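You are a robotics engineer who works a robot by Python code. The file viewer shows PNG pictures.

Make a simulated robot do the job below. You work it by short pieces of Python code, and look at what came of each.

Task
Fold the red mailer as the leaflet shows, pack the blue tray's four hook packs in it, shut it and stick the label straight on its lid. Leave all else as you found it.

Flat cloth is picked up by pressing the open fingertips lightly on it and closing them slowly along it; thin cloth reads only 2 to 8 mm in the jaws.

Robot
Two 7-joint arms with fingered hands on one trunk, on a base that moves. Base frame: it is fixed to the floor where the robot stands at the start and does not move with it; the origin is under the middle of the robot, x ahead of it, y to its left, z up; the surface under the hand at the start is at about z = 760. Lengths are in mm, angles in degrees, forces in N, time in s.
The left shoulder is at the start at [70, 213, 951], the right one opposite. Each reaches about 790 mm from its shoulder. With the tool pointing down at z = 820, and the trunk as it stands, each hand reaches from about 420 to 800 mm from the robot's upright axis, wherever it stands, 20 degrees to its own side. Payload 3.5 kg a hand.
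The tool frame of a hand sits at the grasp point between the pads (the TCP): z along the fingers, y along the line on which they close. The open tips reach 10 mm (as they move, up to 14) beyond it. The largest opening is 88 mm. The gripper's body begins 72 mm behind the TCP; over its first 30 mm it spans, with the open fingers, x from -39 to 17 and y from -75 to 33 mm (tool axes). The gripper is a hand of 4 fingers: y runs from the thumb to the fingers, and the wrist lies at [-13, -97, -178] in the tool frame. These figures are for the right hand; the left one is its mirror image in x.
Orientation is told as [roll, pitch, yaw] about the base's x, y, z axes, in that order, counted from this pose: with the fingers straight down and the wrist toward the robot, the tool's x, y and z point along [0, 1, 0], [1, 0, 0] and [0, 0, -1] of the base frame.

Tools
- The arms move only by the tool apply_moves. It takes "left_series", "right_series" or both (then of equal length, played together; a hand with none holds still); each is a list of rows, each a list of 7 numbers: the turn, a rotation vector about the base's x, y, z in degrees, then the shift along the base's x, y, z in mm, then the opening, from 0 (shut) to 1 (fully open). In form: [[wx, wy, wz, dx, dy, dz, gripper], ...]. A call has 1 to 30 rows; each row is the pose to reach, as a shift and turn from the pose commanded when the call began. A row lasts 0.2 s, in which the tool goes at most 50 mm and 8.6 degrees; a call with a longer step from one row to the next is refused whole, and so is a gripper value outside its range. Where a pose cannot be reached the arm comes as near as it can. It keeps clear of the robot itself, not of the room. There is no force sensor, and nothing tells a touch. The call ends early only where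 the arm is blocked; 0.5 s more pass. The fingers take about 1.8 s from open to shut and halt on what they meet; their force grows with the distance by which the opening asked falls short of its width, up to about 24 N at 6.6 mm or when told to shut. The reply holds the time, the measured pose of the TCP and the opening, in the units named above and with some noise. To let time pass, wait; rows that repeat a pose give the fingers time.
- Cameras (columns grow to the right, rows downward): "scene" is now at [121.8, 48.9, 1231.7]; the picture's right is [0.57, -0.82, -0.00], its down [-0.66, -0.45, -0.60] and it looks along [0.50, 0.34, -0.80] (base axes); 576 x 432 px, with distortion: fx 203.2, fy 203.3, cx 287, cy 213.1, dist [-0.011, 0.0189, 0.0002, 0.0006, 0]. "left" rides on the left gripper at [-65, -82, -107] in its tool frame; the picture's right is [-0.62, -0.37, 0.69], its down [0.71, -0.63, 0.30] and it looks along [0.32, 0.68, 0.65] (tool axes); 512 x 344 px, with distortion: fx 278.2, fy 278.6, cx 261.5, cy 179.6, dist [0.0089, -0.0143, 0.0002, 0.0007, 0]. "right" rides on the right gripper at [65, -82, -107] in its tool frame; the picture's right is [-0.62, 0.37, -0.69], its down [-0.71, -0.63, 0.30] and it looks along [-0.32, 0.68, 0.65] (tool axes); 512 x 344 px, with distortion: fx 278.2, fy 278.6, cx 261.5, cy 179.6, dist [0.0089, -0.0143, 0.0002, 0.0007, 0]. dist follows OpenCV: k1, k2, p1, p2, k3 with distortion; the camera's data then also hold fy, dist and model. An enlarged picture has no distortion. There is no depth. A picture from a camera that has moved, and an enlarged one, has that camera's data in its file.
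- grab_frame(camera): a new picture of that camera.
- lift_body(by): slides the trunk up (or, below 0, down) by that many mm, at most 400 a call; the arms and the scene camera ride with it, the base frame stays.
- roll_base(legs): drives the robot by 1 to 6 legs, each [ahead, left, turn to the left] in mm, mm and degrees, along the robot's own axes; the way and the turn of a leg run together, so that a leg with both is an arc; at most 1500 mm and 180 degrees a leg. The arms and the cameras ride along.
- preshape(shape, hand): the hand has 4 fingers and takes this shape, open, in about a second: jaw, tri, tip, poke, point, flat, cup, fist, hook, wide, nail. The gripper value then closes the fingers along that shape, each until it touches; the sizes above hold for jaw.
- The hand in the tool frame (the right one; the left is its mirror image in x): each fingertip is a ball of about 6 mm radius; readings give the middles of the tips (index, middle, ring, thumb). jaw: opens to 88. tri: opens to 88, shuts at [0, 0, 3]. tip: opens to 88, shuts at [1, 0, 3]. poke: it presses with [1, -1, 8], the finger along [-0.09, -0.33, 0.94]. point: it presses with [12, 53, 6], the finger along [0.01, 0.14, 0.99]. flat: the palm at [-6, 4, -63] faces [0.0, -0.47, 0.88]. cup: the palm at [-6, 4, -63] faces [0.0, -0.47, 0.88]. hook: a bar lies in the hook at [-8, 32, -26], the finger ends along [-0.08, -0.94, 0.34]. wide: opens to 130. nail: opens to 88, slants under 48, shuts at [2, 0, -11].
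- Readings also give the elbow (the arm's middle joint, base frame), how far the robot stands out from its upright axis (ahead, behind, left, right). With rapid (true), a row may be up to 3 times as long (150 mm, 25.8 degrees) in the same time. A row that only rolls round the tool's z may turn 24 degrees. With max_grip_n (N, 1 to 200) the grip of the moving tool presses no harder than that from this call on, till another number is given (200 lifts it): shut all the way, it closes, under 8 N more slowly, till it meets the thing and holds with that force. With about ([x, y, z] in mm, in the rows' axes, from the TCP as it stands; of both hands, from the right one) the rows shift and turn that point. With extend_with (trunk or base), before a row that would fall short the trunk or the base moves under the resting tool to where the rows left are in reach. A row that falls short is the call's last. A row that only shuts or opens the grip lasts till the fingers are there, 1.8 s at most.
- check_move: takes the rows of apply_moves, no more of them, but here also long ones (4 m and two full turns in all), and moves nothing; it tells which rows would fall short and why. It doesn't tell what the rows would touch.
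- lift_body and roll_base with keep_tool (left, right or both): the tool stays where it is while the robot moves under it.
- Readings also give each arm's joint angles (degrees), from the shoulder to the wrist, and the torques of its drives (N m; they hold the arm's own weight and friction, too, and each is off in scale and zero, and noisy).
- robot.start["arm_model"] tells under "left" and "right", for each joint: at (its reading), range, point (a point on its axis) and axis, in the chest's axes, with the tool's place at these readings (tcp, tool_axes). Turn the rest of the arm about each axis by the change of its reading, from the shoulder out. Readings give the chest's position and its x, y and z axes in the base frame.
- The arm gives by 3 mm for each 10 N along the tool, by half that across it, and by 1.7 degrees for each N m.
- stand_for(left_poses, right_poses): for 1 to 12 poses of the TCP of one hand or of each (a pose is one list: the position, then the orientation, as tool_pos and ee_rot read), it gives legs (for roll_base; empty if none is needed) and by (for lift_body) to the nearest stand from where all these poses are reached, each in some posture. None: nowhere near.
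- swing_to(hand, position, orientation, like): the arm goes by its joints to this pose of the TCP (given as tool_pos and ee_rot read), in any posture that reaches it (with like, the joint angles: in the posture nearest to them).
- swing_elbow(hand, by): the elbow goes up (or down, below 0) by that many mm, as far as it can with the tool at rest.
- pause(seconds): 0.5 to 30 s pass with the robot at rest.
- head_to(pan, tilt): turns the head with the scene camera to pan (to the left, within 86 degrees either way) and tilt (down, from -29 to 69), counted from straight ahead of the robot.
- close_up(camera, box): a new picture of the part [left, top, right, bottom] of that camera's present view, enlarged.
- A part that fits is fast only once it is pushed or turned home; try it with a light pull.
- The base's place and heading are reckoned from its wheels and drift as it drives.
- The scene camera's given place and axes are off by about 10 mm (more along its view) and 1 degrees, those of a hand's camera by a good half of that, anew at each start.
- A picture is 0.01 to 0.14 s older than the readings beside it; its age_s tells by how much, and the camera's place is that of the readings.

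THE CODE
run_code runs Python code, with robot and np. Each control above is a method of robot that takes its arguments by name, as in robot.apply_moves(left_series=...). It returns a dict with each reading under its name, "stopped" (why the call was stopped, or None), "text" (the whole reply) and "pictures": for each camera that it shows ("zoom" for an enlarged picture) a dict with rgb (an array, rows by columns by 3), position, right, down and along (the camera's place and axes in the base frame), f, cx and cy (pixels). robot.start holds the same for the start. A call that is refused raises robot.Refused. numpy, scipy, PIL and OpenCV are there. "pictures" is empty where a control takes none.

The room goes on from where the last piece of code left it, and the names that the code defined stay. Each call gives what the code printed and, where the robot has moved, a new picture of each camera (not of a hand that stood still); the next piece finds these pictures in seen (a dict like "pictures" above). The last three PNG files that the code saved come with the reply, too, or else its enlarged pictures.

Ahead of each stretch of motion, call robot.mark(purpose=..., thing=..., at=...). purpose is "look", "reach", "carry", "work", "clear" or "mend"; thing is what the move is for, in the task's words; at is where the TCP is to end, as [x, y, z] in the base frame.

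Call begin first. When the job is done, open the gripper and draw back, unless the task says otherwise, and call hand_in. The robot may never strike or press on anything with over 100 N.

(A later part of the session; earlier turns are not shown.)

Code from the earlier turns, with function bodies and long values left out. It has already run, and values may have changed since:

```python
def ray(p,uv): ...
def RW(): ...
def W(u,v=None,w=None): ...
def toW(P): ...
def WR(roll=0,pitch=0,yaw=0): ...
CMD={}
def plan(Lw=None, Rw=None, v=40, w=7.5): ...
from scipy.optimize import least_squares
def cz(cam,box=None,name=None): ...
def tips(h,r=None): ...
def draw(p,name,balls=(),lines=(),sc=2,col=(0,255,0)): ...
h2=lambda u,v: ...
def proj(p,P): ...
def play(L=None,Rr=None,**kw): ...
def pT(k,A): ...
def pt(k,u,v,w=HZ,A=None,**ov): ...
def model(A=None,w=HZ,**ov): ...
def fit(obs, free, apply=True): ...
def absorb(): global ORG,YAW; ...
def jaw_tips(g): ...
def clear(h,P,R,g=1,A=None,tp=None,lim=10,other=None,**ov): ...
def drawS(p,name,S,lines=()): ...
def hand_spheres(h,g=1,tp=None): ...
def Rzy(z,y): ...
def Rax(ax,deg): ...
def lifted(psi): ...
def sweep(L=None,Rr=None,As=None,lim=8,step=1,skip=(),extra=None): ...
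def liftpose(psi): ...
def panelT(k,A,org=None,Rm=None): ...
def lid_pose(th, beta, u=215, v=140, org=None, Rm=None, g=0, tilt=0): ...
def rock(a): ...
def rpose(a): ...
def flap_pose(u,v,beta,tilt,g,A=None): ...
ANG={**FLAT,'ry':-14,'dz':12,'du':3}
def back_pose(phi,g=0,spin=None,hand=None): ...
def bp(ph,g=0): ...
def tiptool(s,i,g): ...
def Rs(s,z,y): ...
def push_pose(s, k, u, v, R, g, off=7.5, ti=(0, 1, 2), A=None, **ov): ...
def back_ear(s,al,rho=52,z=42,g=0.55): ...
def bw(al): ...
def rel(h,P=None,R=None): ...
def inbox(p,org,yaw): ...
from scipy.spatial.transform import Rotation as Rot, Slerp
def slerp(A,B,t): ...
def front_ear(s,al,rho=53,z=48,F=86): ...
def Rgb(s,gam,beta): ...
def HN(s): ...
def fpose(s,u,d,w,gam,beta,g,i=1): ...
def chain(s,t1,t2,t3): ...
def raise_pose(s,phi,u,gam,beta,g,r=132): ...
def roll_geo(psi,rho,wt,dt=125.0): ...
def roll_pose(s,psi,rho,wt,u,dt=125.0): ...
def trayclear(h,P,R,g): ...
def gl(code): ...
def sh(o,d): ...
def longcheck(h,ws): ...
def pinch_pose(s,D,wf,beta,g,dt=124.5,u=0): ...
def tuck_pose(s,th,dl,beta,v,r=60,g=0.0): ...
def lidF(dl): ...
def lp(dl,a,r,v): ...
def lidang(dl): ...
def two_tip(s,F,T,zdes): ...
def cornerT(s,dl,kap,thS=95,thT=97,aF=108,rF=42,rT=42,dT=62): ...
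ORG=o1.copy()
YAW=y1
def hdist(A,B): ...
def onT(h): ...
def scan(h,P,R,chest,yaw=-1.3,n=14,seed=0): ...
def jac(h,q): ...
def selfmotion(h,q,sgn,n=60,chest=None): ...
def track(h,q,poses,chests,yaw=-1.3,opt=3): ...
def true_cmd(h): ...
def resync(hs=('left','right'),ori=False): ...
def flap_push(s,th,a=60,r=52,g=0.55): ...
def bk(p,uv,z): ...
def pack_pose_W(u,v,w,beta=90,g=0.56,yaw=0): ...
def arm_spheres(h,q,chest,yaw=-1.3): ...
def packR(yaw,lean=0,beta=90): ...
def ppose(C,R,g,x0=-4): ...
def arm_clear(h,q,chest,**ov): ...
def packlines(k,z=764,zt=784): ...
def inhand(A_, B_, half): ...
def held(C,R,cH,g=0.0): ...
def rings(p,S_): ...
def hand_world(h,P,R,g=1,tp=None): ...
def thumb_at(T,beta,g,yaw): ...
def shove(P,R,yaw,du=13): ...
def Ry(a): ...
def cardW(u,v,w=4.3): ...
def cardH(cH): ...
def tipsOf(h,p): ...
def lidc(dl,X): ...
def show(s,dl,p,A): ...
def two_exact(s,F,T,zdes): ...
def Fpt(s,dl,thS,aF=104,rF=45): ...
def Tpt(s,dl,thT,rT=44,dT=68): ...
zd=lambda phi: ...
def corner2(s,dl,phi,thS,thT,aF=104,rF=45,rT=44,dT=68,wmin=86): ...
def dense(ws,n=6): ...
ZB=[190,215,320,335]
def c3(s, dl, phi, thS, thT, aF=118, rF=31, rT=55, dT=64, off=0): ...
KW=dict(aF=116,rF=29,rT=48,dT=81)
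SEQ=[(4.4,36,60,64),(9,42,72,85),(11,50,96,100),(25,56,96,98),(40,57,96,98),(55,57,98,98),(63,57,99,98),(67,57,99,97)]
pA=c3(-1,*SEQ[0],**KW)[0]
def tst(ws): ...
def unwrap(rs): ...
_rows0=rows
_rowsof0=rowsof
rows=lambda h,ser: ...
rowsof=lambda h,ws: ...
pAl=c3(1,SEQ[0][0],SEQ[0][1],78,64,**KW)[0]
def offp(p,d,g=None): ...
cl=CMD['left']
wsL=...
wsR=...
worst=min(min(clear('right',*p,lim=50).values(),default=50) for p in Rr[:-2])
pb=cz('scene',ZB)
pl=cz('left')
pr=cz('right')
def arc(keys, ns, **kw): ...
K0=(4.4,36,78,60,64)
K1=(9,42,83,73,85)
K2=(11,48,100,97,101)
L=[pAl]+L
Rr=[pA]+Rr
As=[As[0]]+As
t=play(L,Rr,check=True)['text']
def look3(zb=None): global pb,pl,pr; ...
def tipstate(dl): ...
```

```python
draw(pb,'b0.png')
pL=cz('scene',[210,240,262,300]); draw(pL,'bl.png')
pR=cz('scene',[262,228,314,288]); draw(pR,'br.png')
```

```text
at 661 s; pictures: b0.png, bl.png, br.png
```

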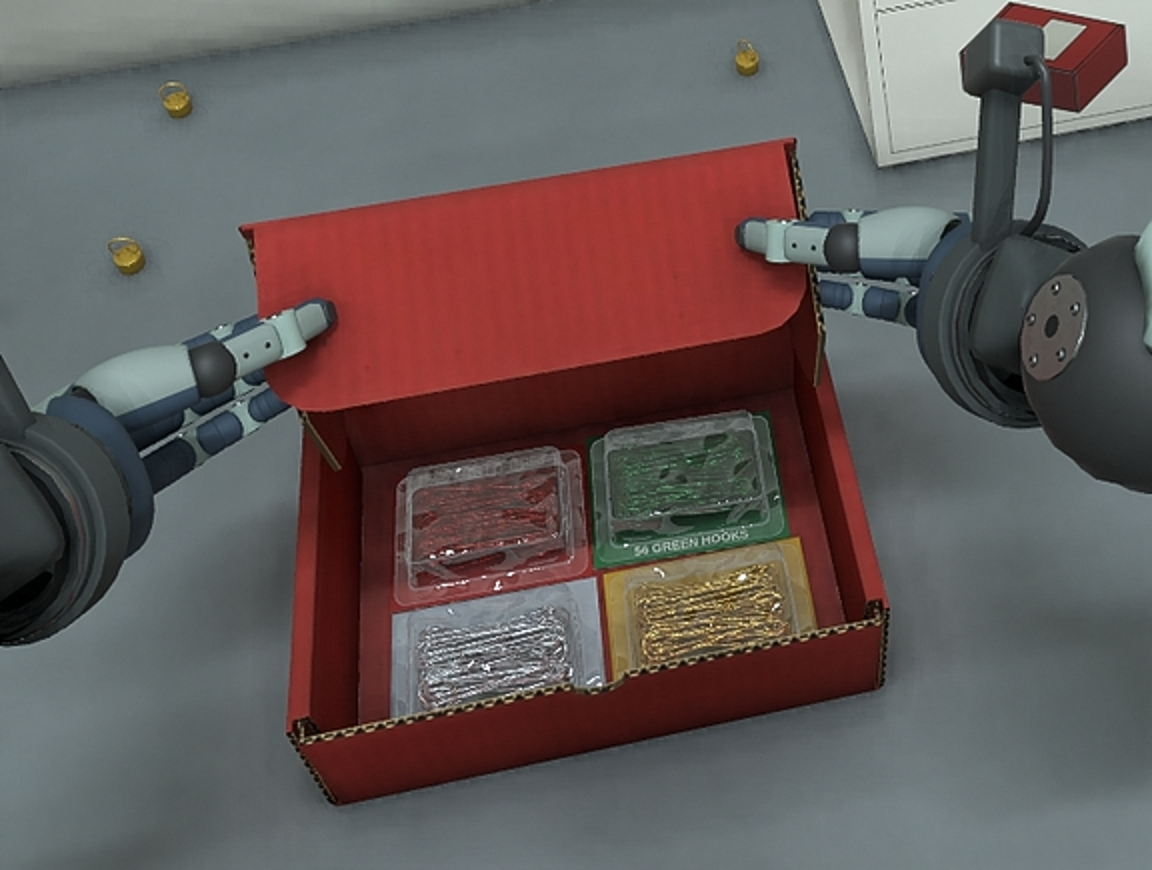

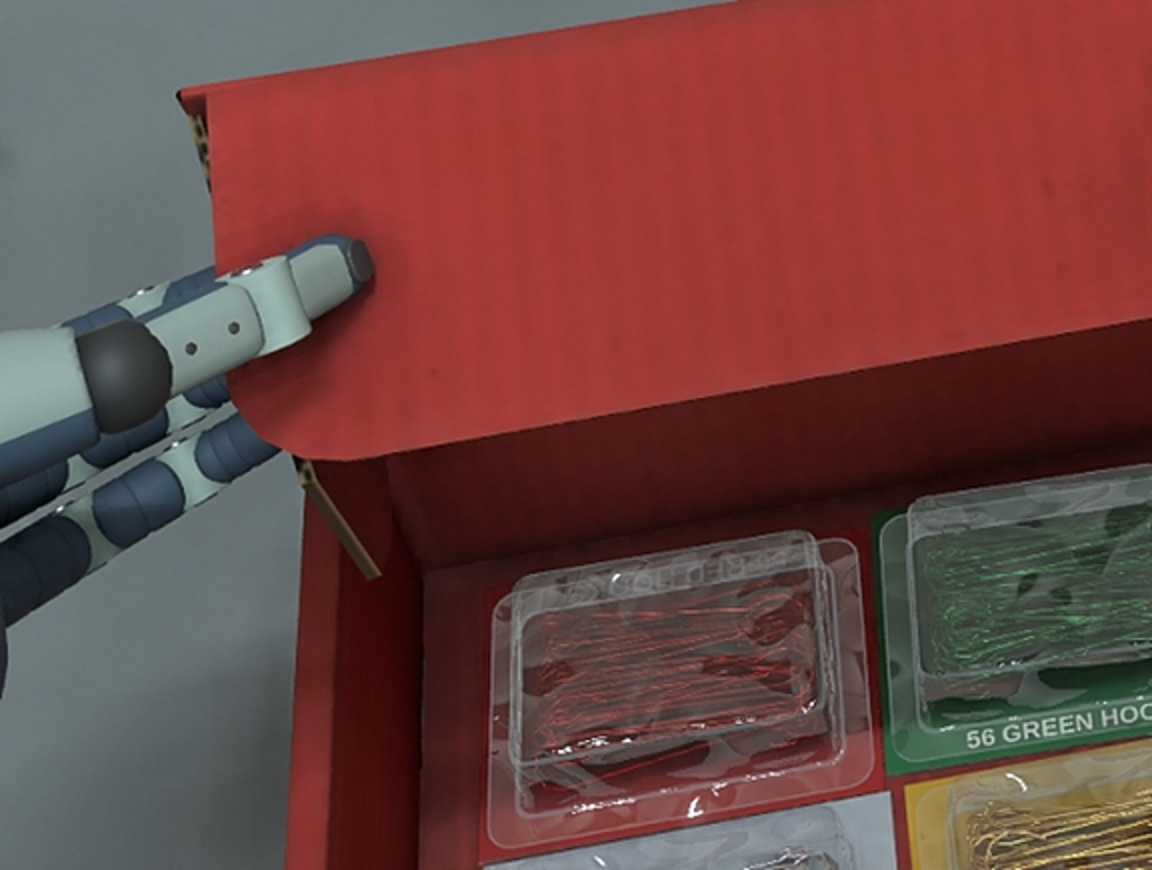

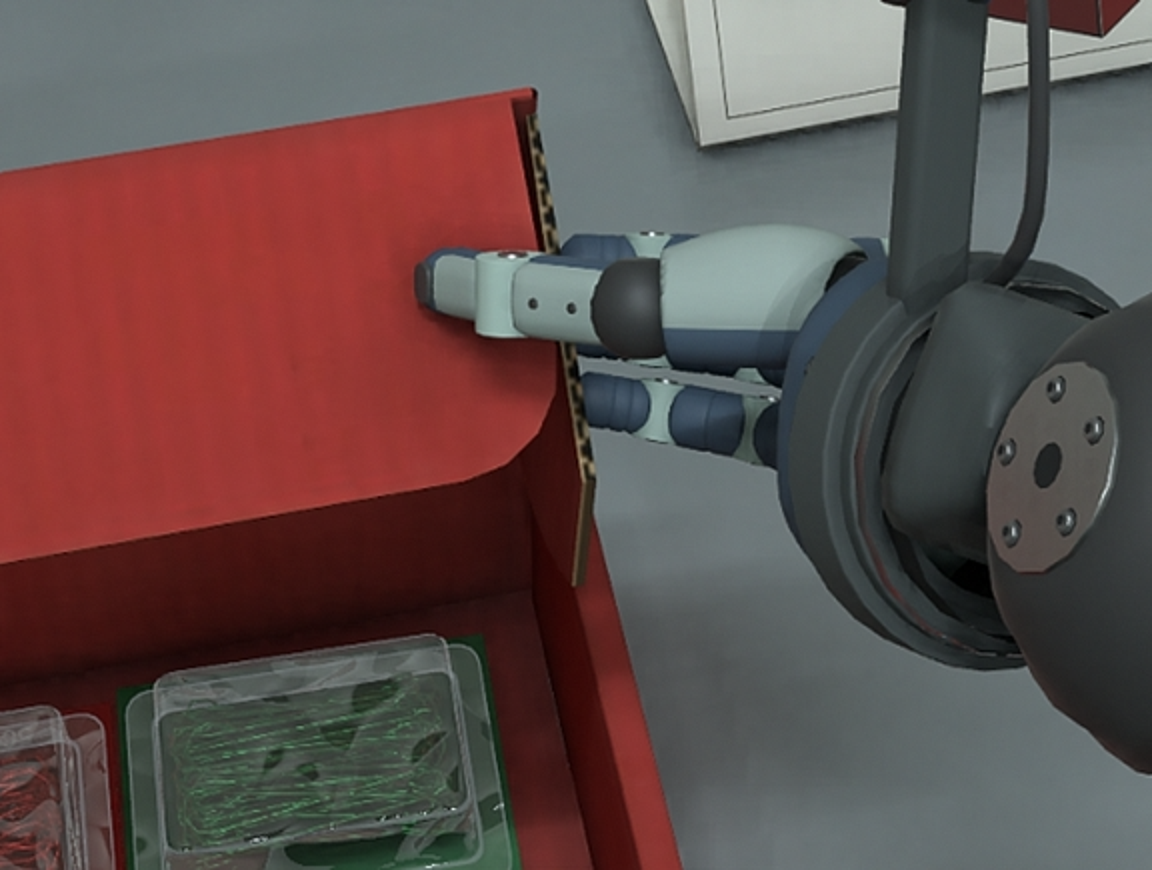

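```python
obs=[(pb,(337,801),'floor',(-79,114.5)),(pb,(879,686),'floor',(-79,-114.5)),(pb,(298,741),'F',(-158,114.5)),(pb,(883,617),'F',(-158,-114.5)),
(pL,(186,98),'lid',(312,107.5)),(pR,(527,97),'lid',(312,-107.5)),(pl,(667,368),'lid',(312,107.5)),(pr,(358,391),'lid',(312,-107.5)),
(pL,(347,461),'T',(385,85,0)),(pR,(468,482),'T',(385,-85,0)),
(pL,(306,482),'LL',(282,177.5)),(pL,(374,577),'LL',(227,177.5)),(pR,(589,476),'LR',(282,-177.5)),(pR,(578,585),'LR',(227,-177.5))]
fit(obs,['du','dv','rz','F','B','lid','T','LL','LR'])
absorb(); print(ORG,YAW); dl=ANG['lid']-90+ANG['B']; print('dl',dl); tipstate(dl)
draw(pb,'b.png',lines=model())
```

```text
{'du': -2.0, 'dv': 2.3, 'rz': -1.1, 'F': 86.3, 'B': 93.4, 'lid': 7.2, 'T': 121.1, 'LL': 103.7, 'LR': 91.3} res mm [ 4.2  0.4 -4.2  0.8  1.  -0.2 -2.4  0.9 -1.4 -1.   0.6 -1.3 -3.9 -0.4
  3.4 -0.5 -0.1 -0.4  1.8 -1.3  0.  -1.2 -0.4  0.4 -0.2 -0.3  0.1  0. ]
[512.49132119 246.20322775 759.5       ] -1.5714537945807732
dl 10.543149305503647
left arv [[118.0, 23.0, 109.7], [107.9, 33.7, 108.8], [100.4, 45.0, 108.5], [150.7, 38.6, 81.5]] flap by finger [103.5 100.7  98.3] tuck by thumb 106.0 w [192.2 180.3 170.8 221.5]
right arv [[115.1, 19.5, -115.7], [105.4, 29.6, -114.6], [97.7, 42.6, -114.1], [150.4, 37.8, -85.0]] flap by finger [88.  90.8 91.2] tuck by thumb 106.9 w [189.9 178.6 168.7 221.3]
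at 661 s; pictures: b.png
```

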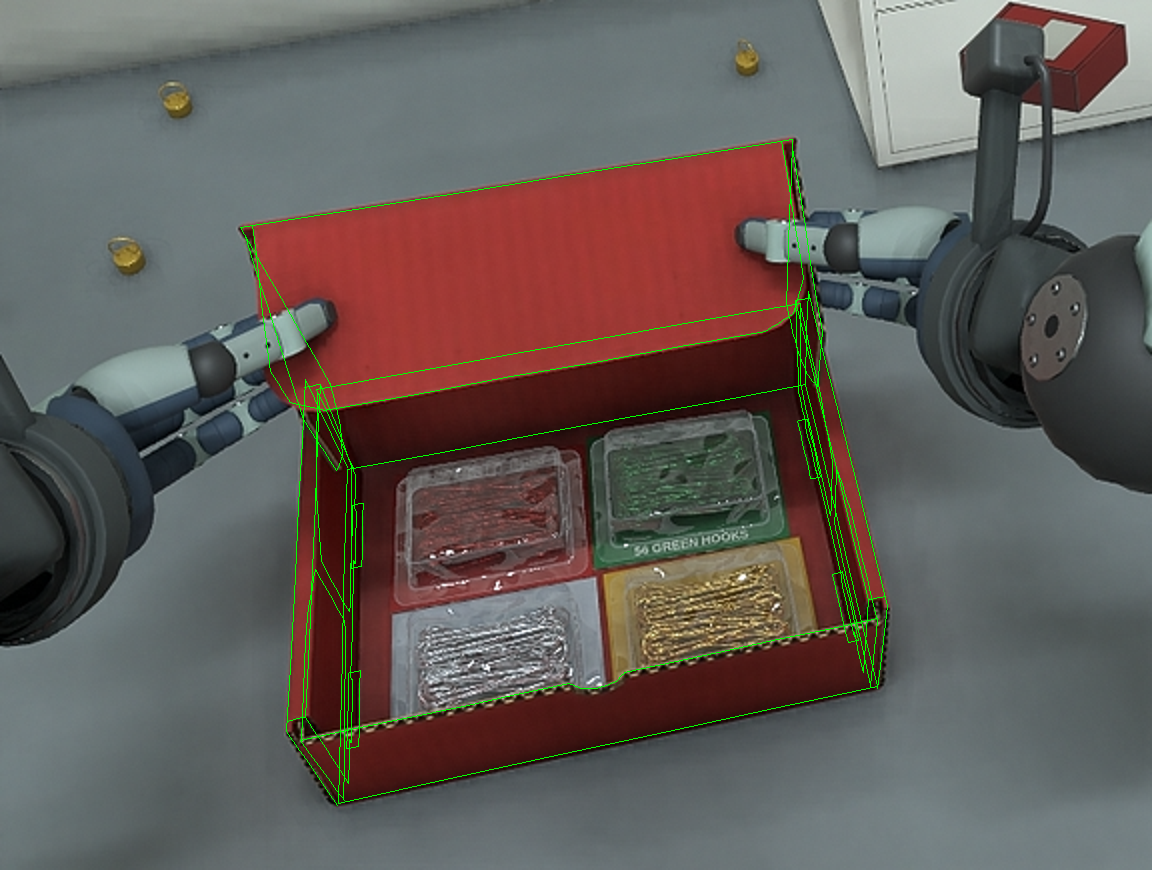

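```python
def fit2(obs,lobs,free,contacts=(),prior={},apply=True):
    def f(x):
        A={**ANG,**dict(zip(free,x))}; o=[]
        for p,uv,k,c in obs:
            X=W(pt(k,*c,A=A)); o+=list((proj(p,X)[0]-h2(*uv))*np.linalg.norm(X-p['position'])/p['f'])
        for p,uv,k,c1,c2 in lobs:
            X1,X2=W(pt(k,*c1,A=A)),W(pt(k,*c2,A=A)); oo,d=ray(p,h2(*uv)); n=np.cross(d,X2-X1); o.append((X1-oo)@n/np.linalg.norm(n))
        for X,k in contacts:
            R,t=pT(k,A); o.append((R.T@(toW(X)-t))[2]+5.5)
        o+=[(A[k]-m)/s for k,(m,s) in prior.items()]
        return np.r_[o,0.002*(np.array(x)-[ANG[k] for k in free])]
    s=least_squares(f,[ANG[k] for k in free]); print({k:round(float(x),1) for k,x in zip(free,s.x)},'\nres',s.fun[:-len(free)].round(1))
    if apply: ANG.update(zip(free,map(float,s.x)))
obs=[(pb,(345,801),'floor',(-79,114.5)),(pb,(876,687),'floor',(-79,-114.5))][:0]+obs[2:]
lobs=[(pb,(600,745),'floor',(-80,100,0),(-80,-100,0)),(pb,(800,702),'floor',(-80,100,0),(-80,-100,0)),(pb,(400,790),'floor',(-80,100,0),(-80,-100,0)),
(pl,(505,358),'lid',(170,108.5,0.5),(305,108.5,0.5)),(pl,(640,359),'lid',(170,108.5,0.5),(305,108.5,0.5)),(pr,(490,383),'lid',(170,-108.5,0.5),(305,-108.5,0.5)),(pr,(380,386),'lid',(170,-108.5,0.5),(305,-108.5,0.5)),
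(pl,(670,390),'T',(315,103,0),(367,103,0)),(pl,(505,501),'T',(315,103,0),(367,103,0)),(pr,(360,415),'T',(315,-103,0),(367,-103,0)),(pr,(505,516),'T',(315,-103,0),(367,-103,0))]
ANG['T']=103
fit2(obs,lobs,['du','dv','rz','F','B','lid','T','LL','LR'],contacts=[(tips('left')[3],'T'),(tips('right')[3],'T')])
absorb(); print(ORG,YAW); dl=ANG['lid']-90+ANG['B']; print('dl',dl); tipstate(dl)
draw(pb,'b.png',lines=model()); draw(pl,'l.png',lines=model()); draw(pr,'r.png',lines=model())
```

```text
{'du': 1.7, 'dv': -0.2, 'rz': 0.0, 'F': 85.0, 'B': 94.4, 'lid': 6.2, 'T': 106.5, 'LL': 103.5, 'LR': 91.5} 
res [ 1.3 -0.2 -2.2  0.8 -1.2 -0.8  0.8 -1.2 -4.  -0.2  3.6 -0.6 -4.   0.2
  3.4 -1.8  0.1 -0.9 -0.3  0.5 -0.1 -0.2  0.1 -0.   0.4  0.2 -0.1  1.2
  0.5  0.5  0.9  1.9  1.8 -1.9 -1.  -1.  -0.5]
[514.21383006 245.97115466 759.5       ] -1.5521170488287528
dl 10.681756429726533
left arv [[118.2, 23.0, 109.9], [108.2, 33.7, 108.9], [100.7, 45.0, 108.7], [150.9, 38.5, 81.7]] flap by finger [103.1 100.4  98.1] tuck by thumb 105.7 w [192.2 180.3 170.8 221.5]
right arv [[115.3, 19.5, -115.5], [105.6, 29.6, -114.4], [98.0, 42.7, -113.9], [150.6, 37.8, -84.9]] flap by finger [88.5 91.2 91.5] tuck by thumb 106.5 w [189.9 178.6 168.7 221.3]
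at 661 s; pictures: b.png, l.png, r.png
```

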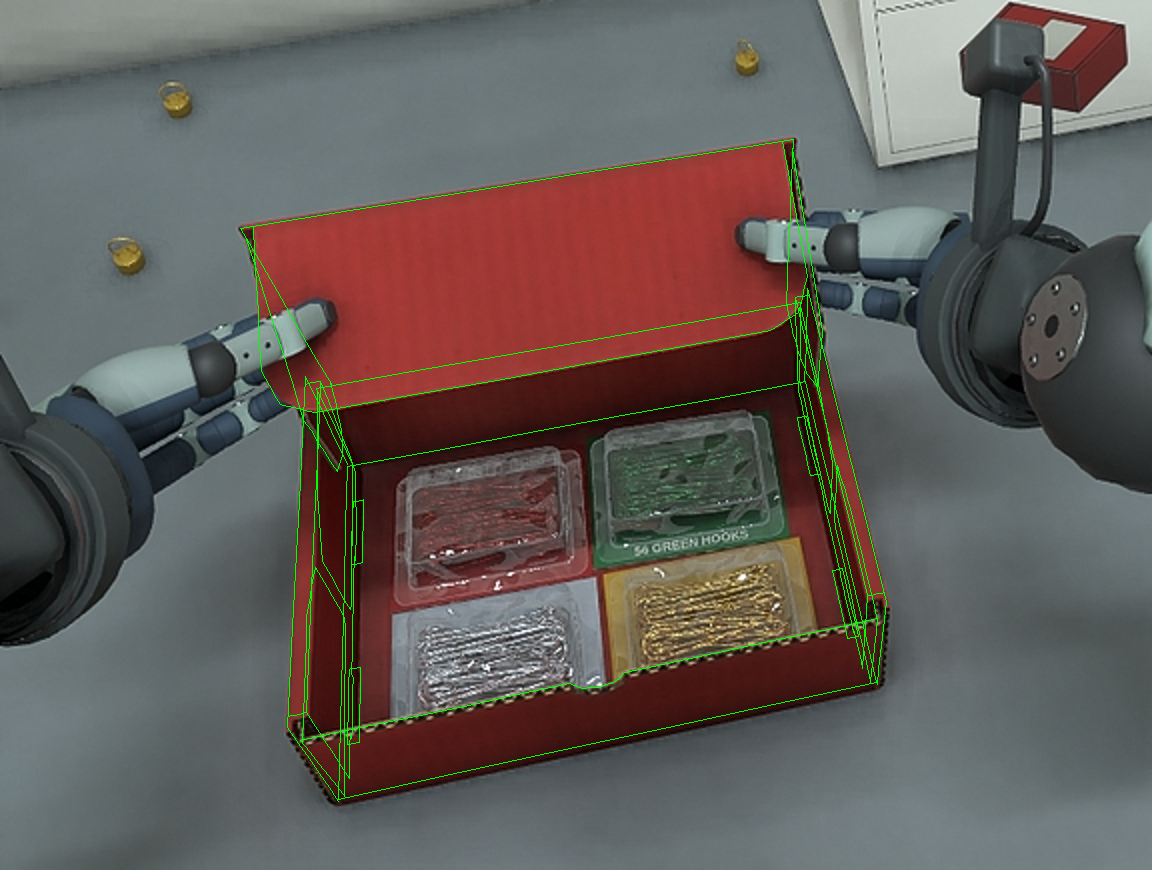

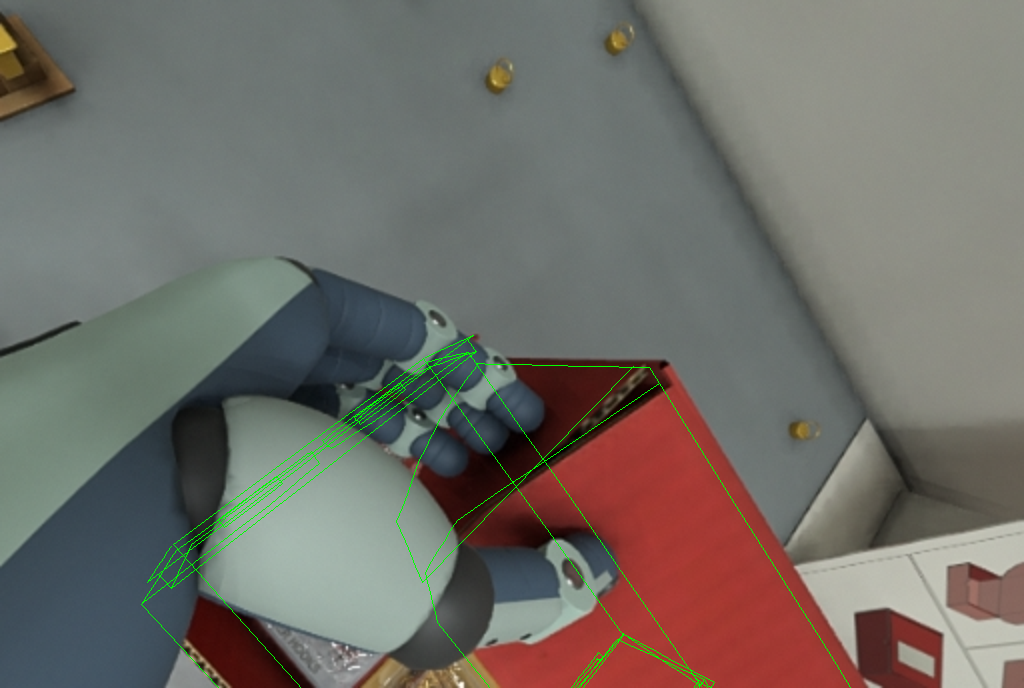

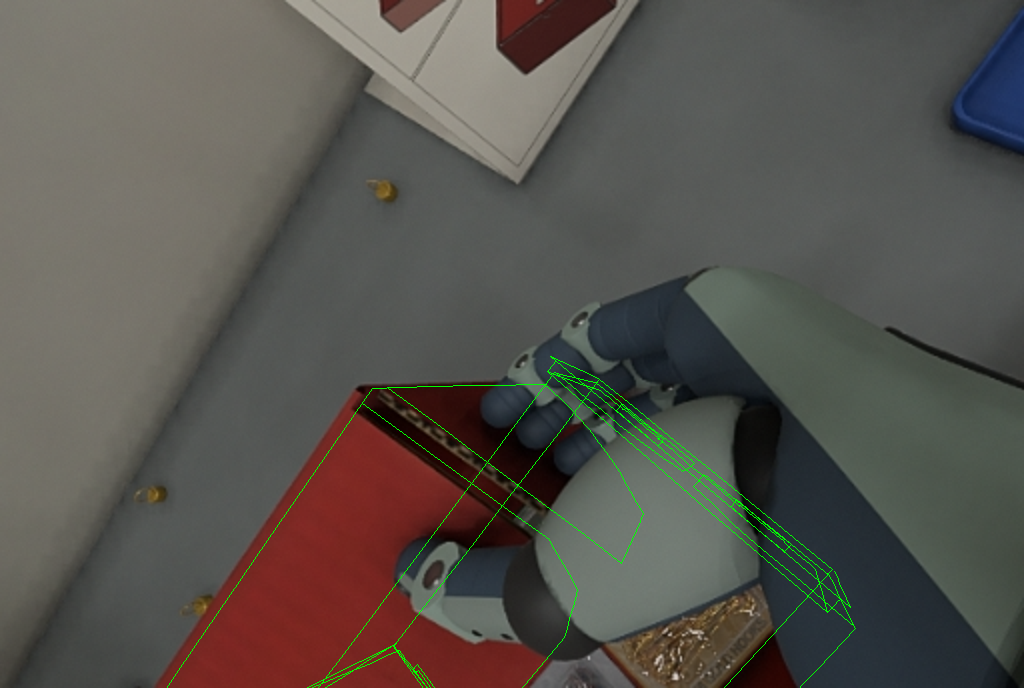

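```python
DL=dl; CT={}
for h,s in(('left',1),('right',-1)):
    Lc=lidc(DL,tipsOf(h,CMD[h])); CT[s]=dict(F=Lc[0].copy(),T=Lc[3].copy()); print(h,Lc.round(1).tolist())
def c4(s,dl,phi,dF=(0,0,0),dT=(0,0,0)):
    F=CT[s]['F']+np.array(dF)*[1,1,s]; T=CT[s]['T']+np.array(dT)*[1,1,s]
    return two_exact(s,lp(dl,*F),lp(dl,*T),zd(phi))
def info(dl,L_,R_,A=None):
    for h,p in(('left',L_),('right',R_)):
        X=tipsOf(h,p); Lc=lidc(dl,X); r_=np.hypot(Lc[:3,1],abs(Lc[:3,2])-107.5); th=np.degrees(np.arctan2(Lc[:3,1],abs(Lc[:3,2])-107.5)+np.arcsin(7.5/r_))
        print(' ',h[0],dl,'g %.2f'%p[2],'flap cmd',th.round(0),'r',Lc[:,1].round(0),'w',X[:,2].round(0),'v',X[:,1].round(0),{k:v for k,v in clear(h,*p,lim=4,lid=lidang(dl),**(A or {})).items()})
    print('   apart',round(hdist(hand_world('right',*R_),hand_world('left',*L_))))
print([ (np.linalg.norm(c4(s,DL,48)[0]-CMD[h][0]).round(1),np.degrees(Rot.from_matrix(c4(s,DL,48)[1]@CMD[h][1].T).magnitude()).round(1)) for h,s in(('left',1),('right',-1))])
for dl_,phi,dl1,dr1 in [(DL,48,0,0),(18,53,0,-2),(25,58,-1,-3),(35,62,-2,-4),(45,62,-3,-5),(55,60,-3,-5.5),(63,58,-3,-5.5),(70,57,-3,-5.5)]:
    info(dl_,c4(1,dl_,phi,(0,0,dl1)),c4(-1,dl_,phi,(0,0,dr1)))
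```

```text
left [[114.2, 21.9, 110.4], [106.4, 32.8, 106.1], [100.4, 45.6, 104.2], [150.2, 39.9, 79.0]]
right [[113.4, 17.5, -115.3], [105.6, 28.5, -111.7], [99.5, 41.4, -110.4], [149.7, 36.9, -83.0]]
[(np.float64(0.0), np.float64(0.3)), (np.float64(0.0), np.float64(0.3))]
  l 10.681756429726533 g 0.44 flap cmd [102. 106. 103.] r [22. 33. 46. 40.] w [188. 179. 170. 220.] v [110. 106. 104.  79.] {'LL:tip': -1, 'T:tip': 0}
  r 10.681756429726533 g 0.45 flap cmd [89. 97. 97.] r [18. 29. 41. 37.] w [188. 179. 170. 220.] v [-115. -112. -110.  -83.] {'LR:tip': -4, 'T:tip': -1}
   apart 150
  l 18 g 0.44 flap cmd [102. 104. 102.] r [22. 33. 46. 40.] w [182. 172. 162. 211.] v [110. 107. 106.  79.] {'LL:tip': 0, 'T:tip': 0}
  r 18 g 0.44 flap cmd [ 96. 100.  98.] r [18. 29. 42. 37.] w [183. 172. 163. 211.] v [-113. -110. -109.  -83.] {'LR:tip': -4, 'T:tip': -1}
   apart 150
  l 25 g 0.43 flap cmd [105. 105. 101.] r [22. 34. 47. 40.] w [175. 163. 153. 200.] v [109. 106. 106.  79.] {'LL:tip': -1, 'T:tip': 0}
  r 25 g 0.43 flap cmd [ 99. 100.  97.] r [18. 29. 43. 37.] w [176. 164. 154. 200.] v [-112. -110. -110.  -83.] {'LR:tip': -4, 'T:tip': -1}
   apart 150
  l 35 g 0.42 flap cmd [108. 103.  98.] r [22. 35. 48. 40.] w [161. 149. 138. 180.] v [108. 107. 109.  79.] {'LL:tip': -2, 'T:tip': 0}
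  r 35 g 0.43 flap cmd [102.  98.  93.] r [18. 30. 44. 37.] w [163. 151. 140. 182.] v [-111. -111. -113.  -83.] {'LR:tip': -3, 'T:tip': -1}
   apart 150
  l 45 g 0.42 flap cmd [110.  99.  91.] r [22. 35. 49. 40.] w [146. 134. 123. 158.] v [107. 110. 114.  79.] {'LL:tip': -3, 'T:tip': 0}
  r 45 g 0.42 flap cmd [106.  93.  85.] r [18. 31. 44. 37.] w [148. 136. 126. 160.] v [-110. -113. -119.  -83.] {'LR:tip': -4, 'T:tip': -1}
   apart 150
  l 55 g 0.42 flap cmd [110.  93.  83.] r [22. 35. 47. 40.] w [128. 117. 108. 134.] v [107. 113. 121.  79.] {'LL:tip': -3, 'T:tip': 0}
  r 55 g 0.42 flap cmd [108.  88.  77.] r [18. 30. 41. 37.] w [131. 120. 112. 136.] v [-110. -116. -125.  -83.] {'LR:tip': -5, 'T:tip': -1}
   apart 138
  l 63 g 0.42 flap cmd [110.  90.  79.] r [22. 34. 44. 40.] w [113. 103.  95. 113.] v [107. 115. 124.  79.] {'LL:tip': -3, 'T:tip': 0}
  r 63 g 0.42 flap cmd [108.  84.  72.] r [18. 29. 39. 37.] w [116. 107. 100. 115.] v [-110. -118. -128.  -83.] {'LR:tip': -5, 'T:tip': -1}
   apart 91
  l 70 g 0.42 flap cmd [110.  88.  76.] r [22. 33. 41. 40.] w [99. 90. 83. 94.] v [107. 116. 126.  79.] {'FL:tip': 3, 'LL:tip': -3, 'T:tip': 0, 'SL:tip': -1, 'PL:tip': -1, 'IL:tip': 2}
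  r 70 g 0.42 flap cmd [108.  82.  69.] r [18. 28. 36. 37.] w [103.  94.  88.  97.] v [-110. -119. -129.  -83.] {'LR:tip': -5, 'T:tip': -1}
   apart 58
at 661 s; pictures: none, as the robot has not moved
```

```python
KEY=np.array([(DL,48,0,0),(18,53,0,-2),(25,58,-1,-3),(35,62,-2,-4),(45,62,-3,-5),(55,60,-3,-5.5),(63,58,-3,-5.5),(70,57,-3,-5.5)])
def arc4(d0,d1,n,dT=(0,0,0),sh0=(0,0,0),sh1=(0,0,0)):
    L=[];Rr=[]
    for s_ in np.linspace(0,1,n+1)[1:]:
        d=d0+(d1-d0)*s_; phi,a,b=[np.interp(d,KEY[:,0],KEY[:,i]) for i in(1,2,3)]; sh_=np.array(sh0)*(1-s_)+np.array(sh1)*s_
        L.append(offp(c4(1,d,phi,(0,0,a),dT),sh_)); Rr.append(offp(c4(-1,d,phi,(0,0,b),dT),sh_))
    return L,Rr
L,Rr=arc4(DL,38,11)
t=play(L,Rr,check=True)['text']; assert t.startswith('every row')
robot.mark(purpose='work',thing='mailer lid',at=c4(-1,70,57)[0].round(0).tolist())
play(L,Rr); ANG['lid']=lidang(38)
look3(); tipstate(38)
```

```text
every row is in reach
left fingertips at the last pose, as now bent (base frame): [[499.0, 353.0, 918.0], [495.0, 356.0, 904.0], [488.0, 359.0, 892.0], [466.0, 328.0, 934.0]]
right fingertips at the last pose, as now bent (base frame): [[498.0, 136.0, 920.0], [494.0, 133.0, 906.0], [486.0, 129.0, 895.0], [463.0, 164.0, 937.0]]
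t 664.1 stopped None chest [3.8, 249.5, 1141.2]
left W [-34.1  97.4 164.8] rpy [-68.9  25.8  41.2] err [1.7 0.5 0.4] [ 0.   0.2 -0.3] w 36.7 jaw 
   q [105.7, 51.8, 40.8, 135.0, -4.4, 54.3, 24.5] tq [9.25, -2.0, 4.29, 1.18, -0.89, -0.03, -0.13] 
   tips [[-5.7, 21.9, 3.1], [8.4, 24.3, 2.8], [23.5, 25.6, 0.0], [-1.6, -25.6, 3.5]] elb [273.9, 676.8, 1175.1]
right W [ -33.9 -101.3  167.5] rpy [ 67.8  25.  -39.5] err [-1.6 -0.8  1.3] [ 0.3  0.2 -0. ] w 36.5 jaw 
   q [76.1, 59.6, 81.4, 134.7, 18.1, 54.8, 20.4] tq [7.64, 0.34, 4.74, 1.38, -0.69, -0.33, -0.08] 
   tips [[5.2, 22.9, 2.9], [-8.7, 24.5, 3.3], [-23.2, 26.3, 0.4], [2.9, -24.1, 2.8]] elb [229.1, -209.9, 1096.8]
left arv [[115.9, 20.4, 107.9], [109.7, 33.2, 109.6], [105.3, 47.6, 112.7], [150.5, 36.9, 79.4]] flap by finger [110.4  99.4  92.8] tuck by thumb 107.1 w [159.1 146.3 133.9 176.2]
right arv [[117.1, 18.4, -112.0], [111.1, 31.0, -113.1], [106.6, 44.6, -117.2], [152.3, 34.3, -85.0]] flap by finger [99.7 93.5 87.2] tuck by thumb 105.5 w [161.2 148.7 136.8 179.2]
at 664 s; pictures: scene, right, left, b.png, l.png, r.png
```

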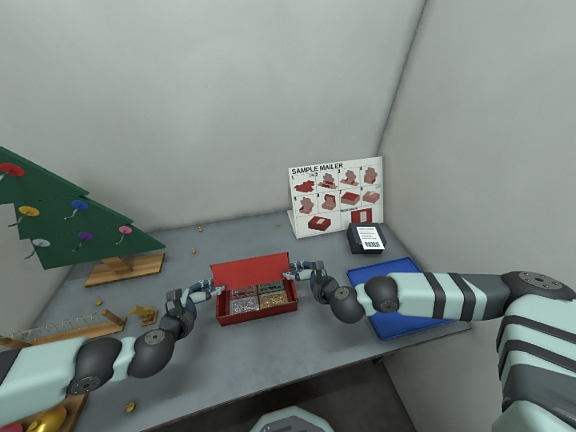

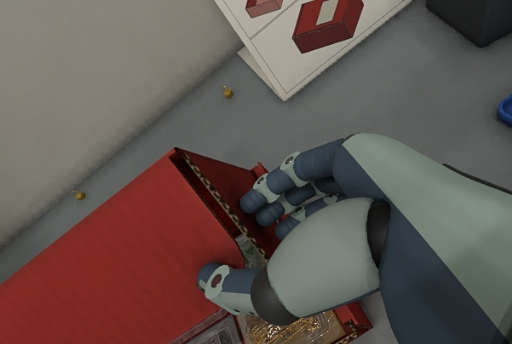

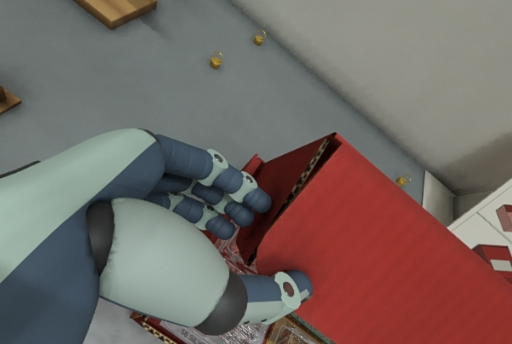

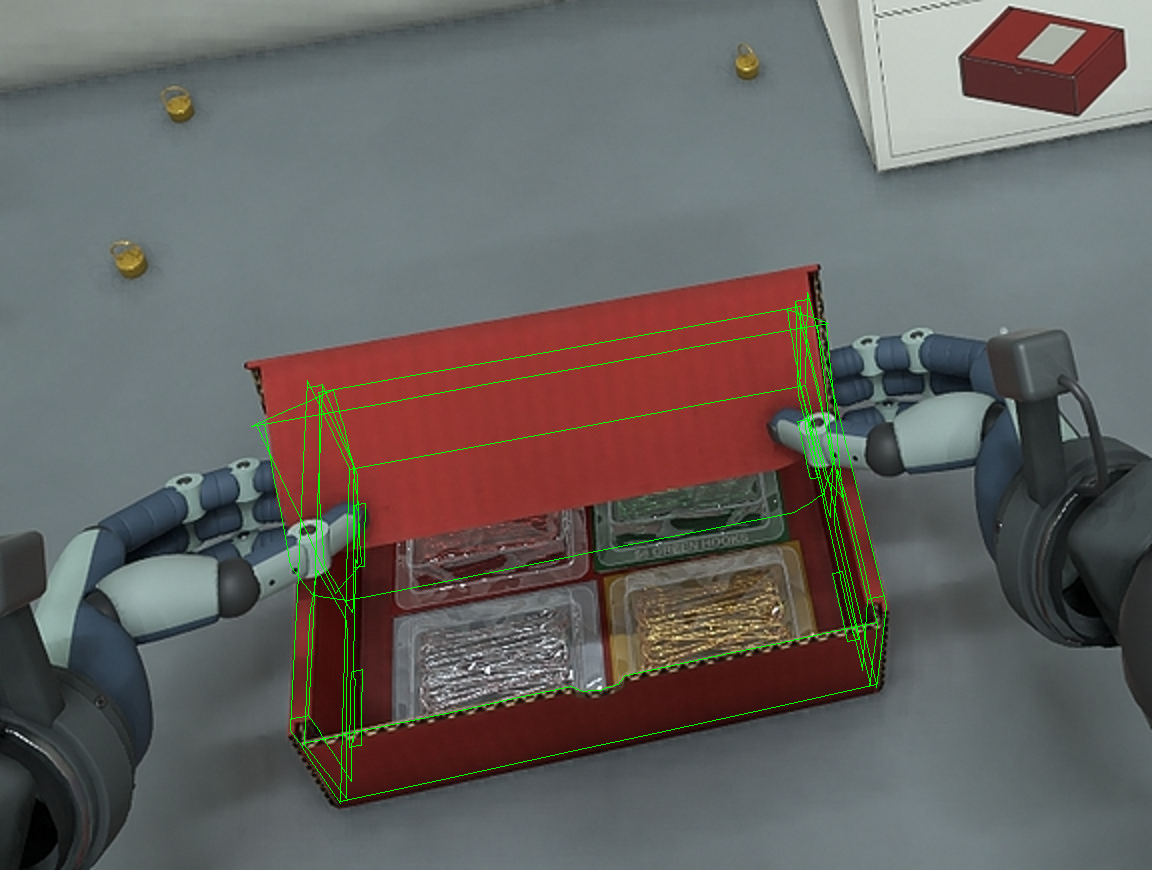

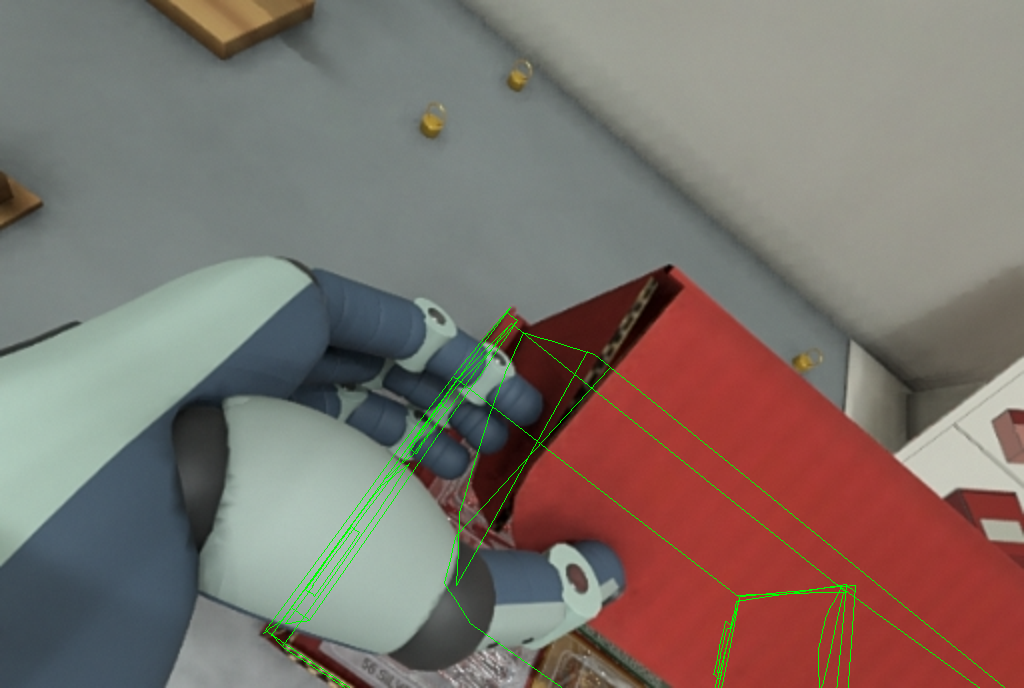

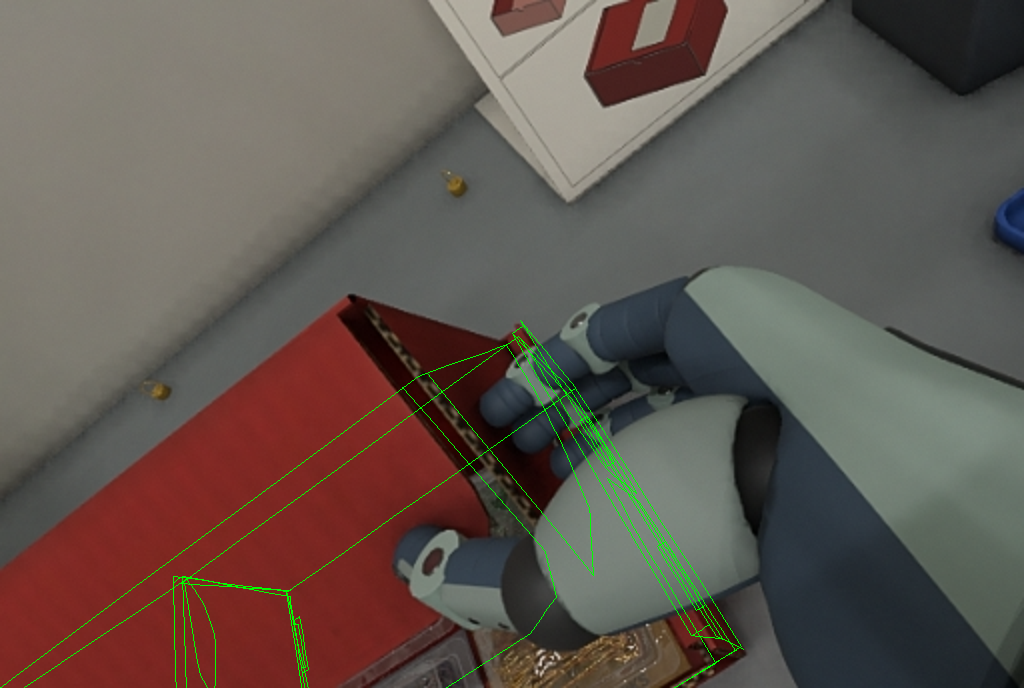

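```python
draw(pb,'b0.png')
pL=cz('scene',[210,255,262,315]); draw(pL,'bl.png')
pR=cz('scene',[262,245,314,305]); draw(pR,'br.png')
```

```text
at 664 s; pictures: b0.png, bl.png, br.png
```

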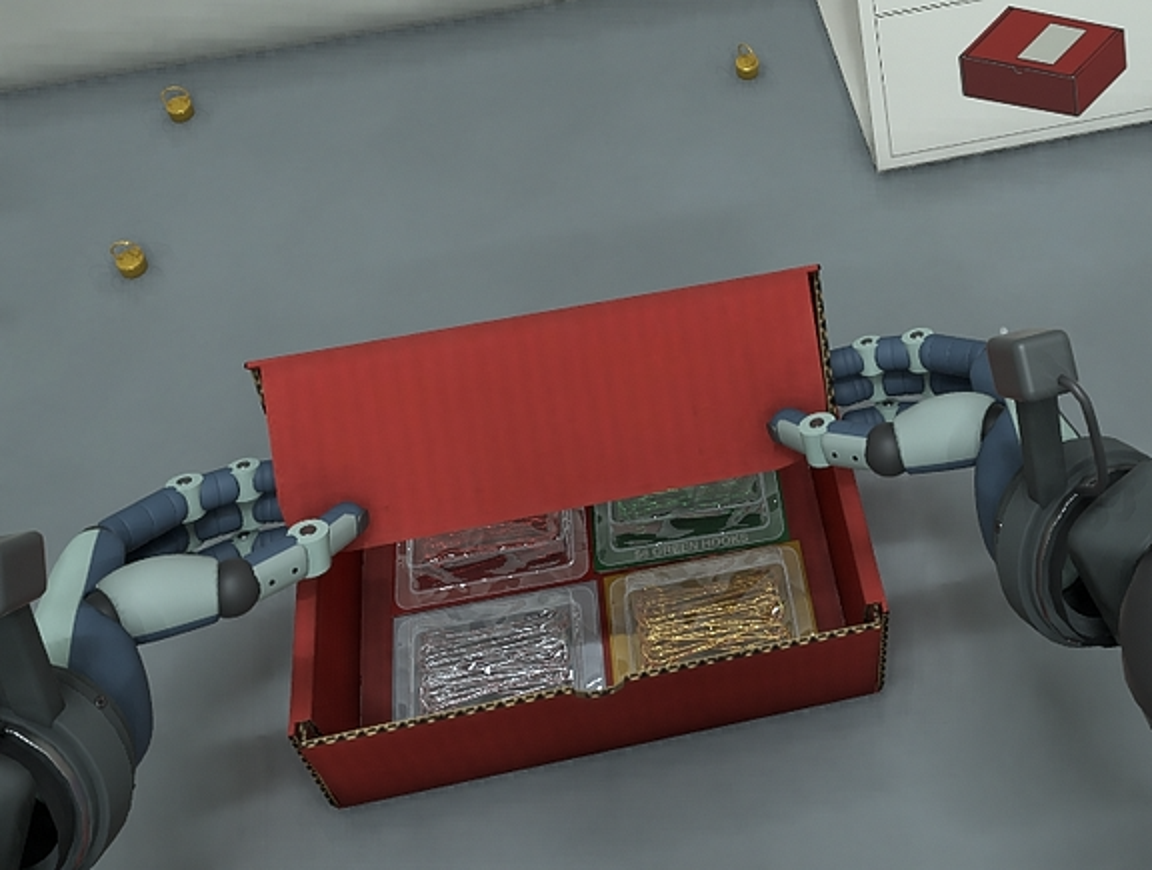

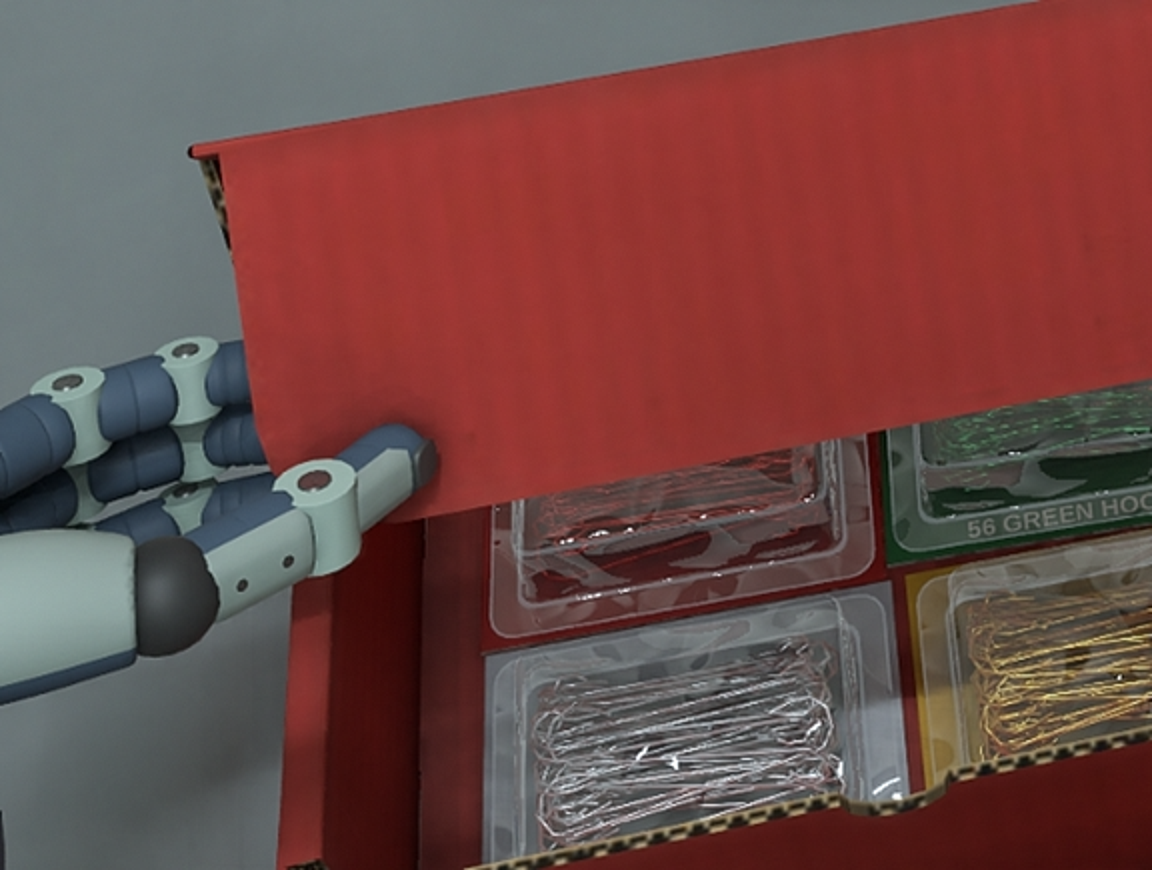

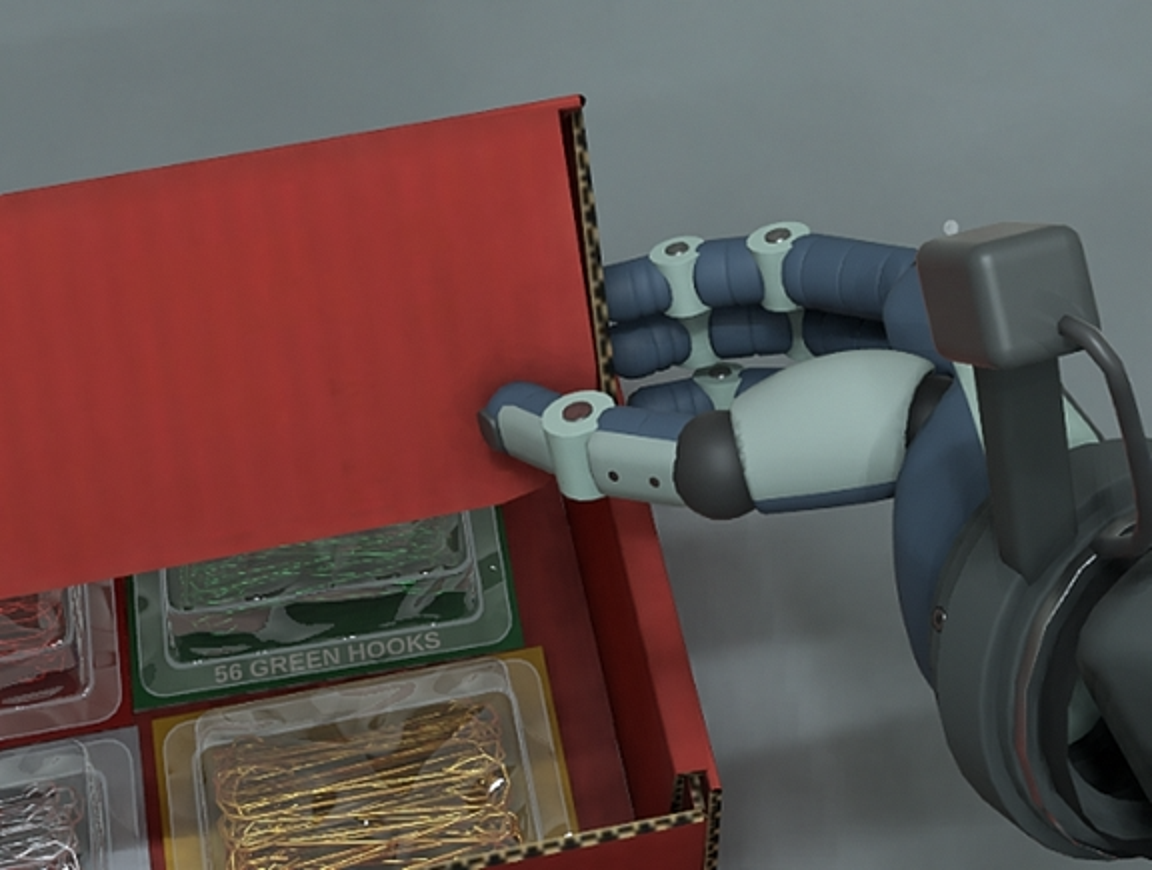

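```python
plz=cz('left',[180,120,380,330]); draw(plz,'lz.png')
prz=cz('right',[140,130,340,330]); draw(prz,'rz.png')
```

```text
at 664 s; pictures: lz.png, rz.png
```

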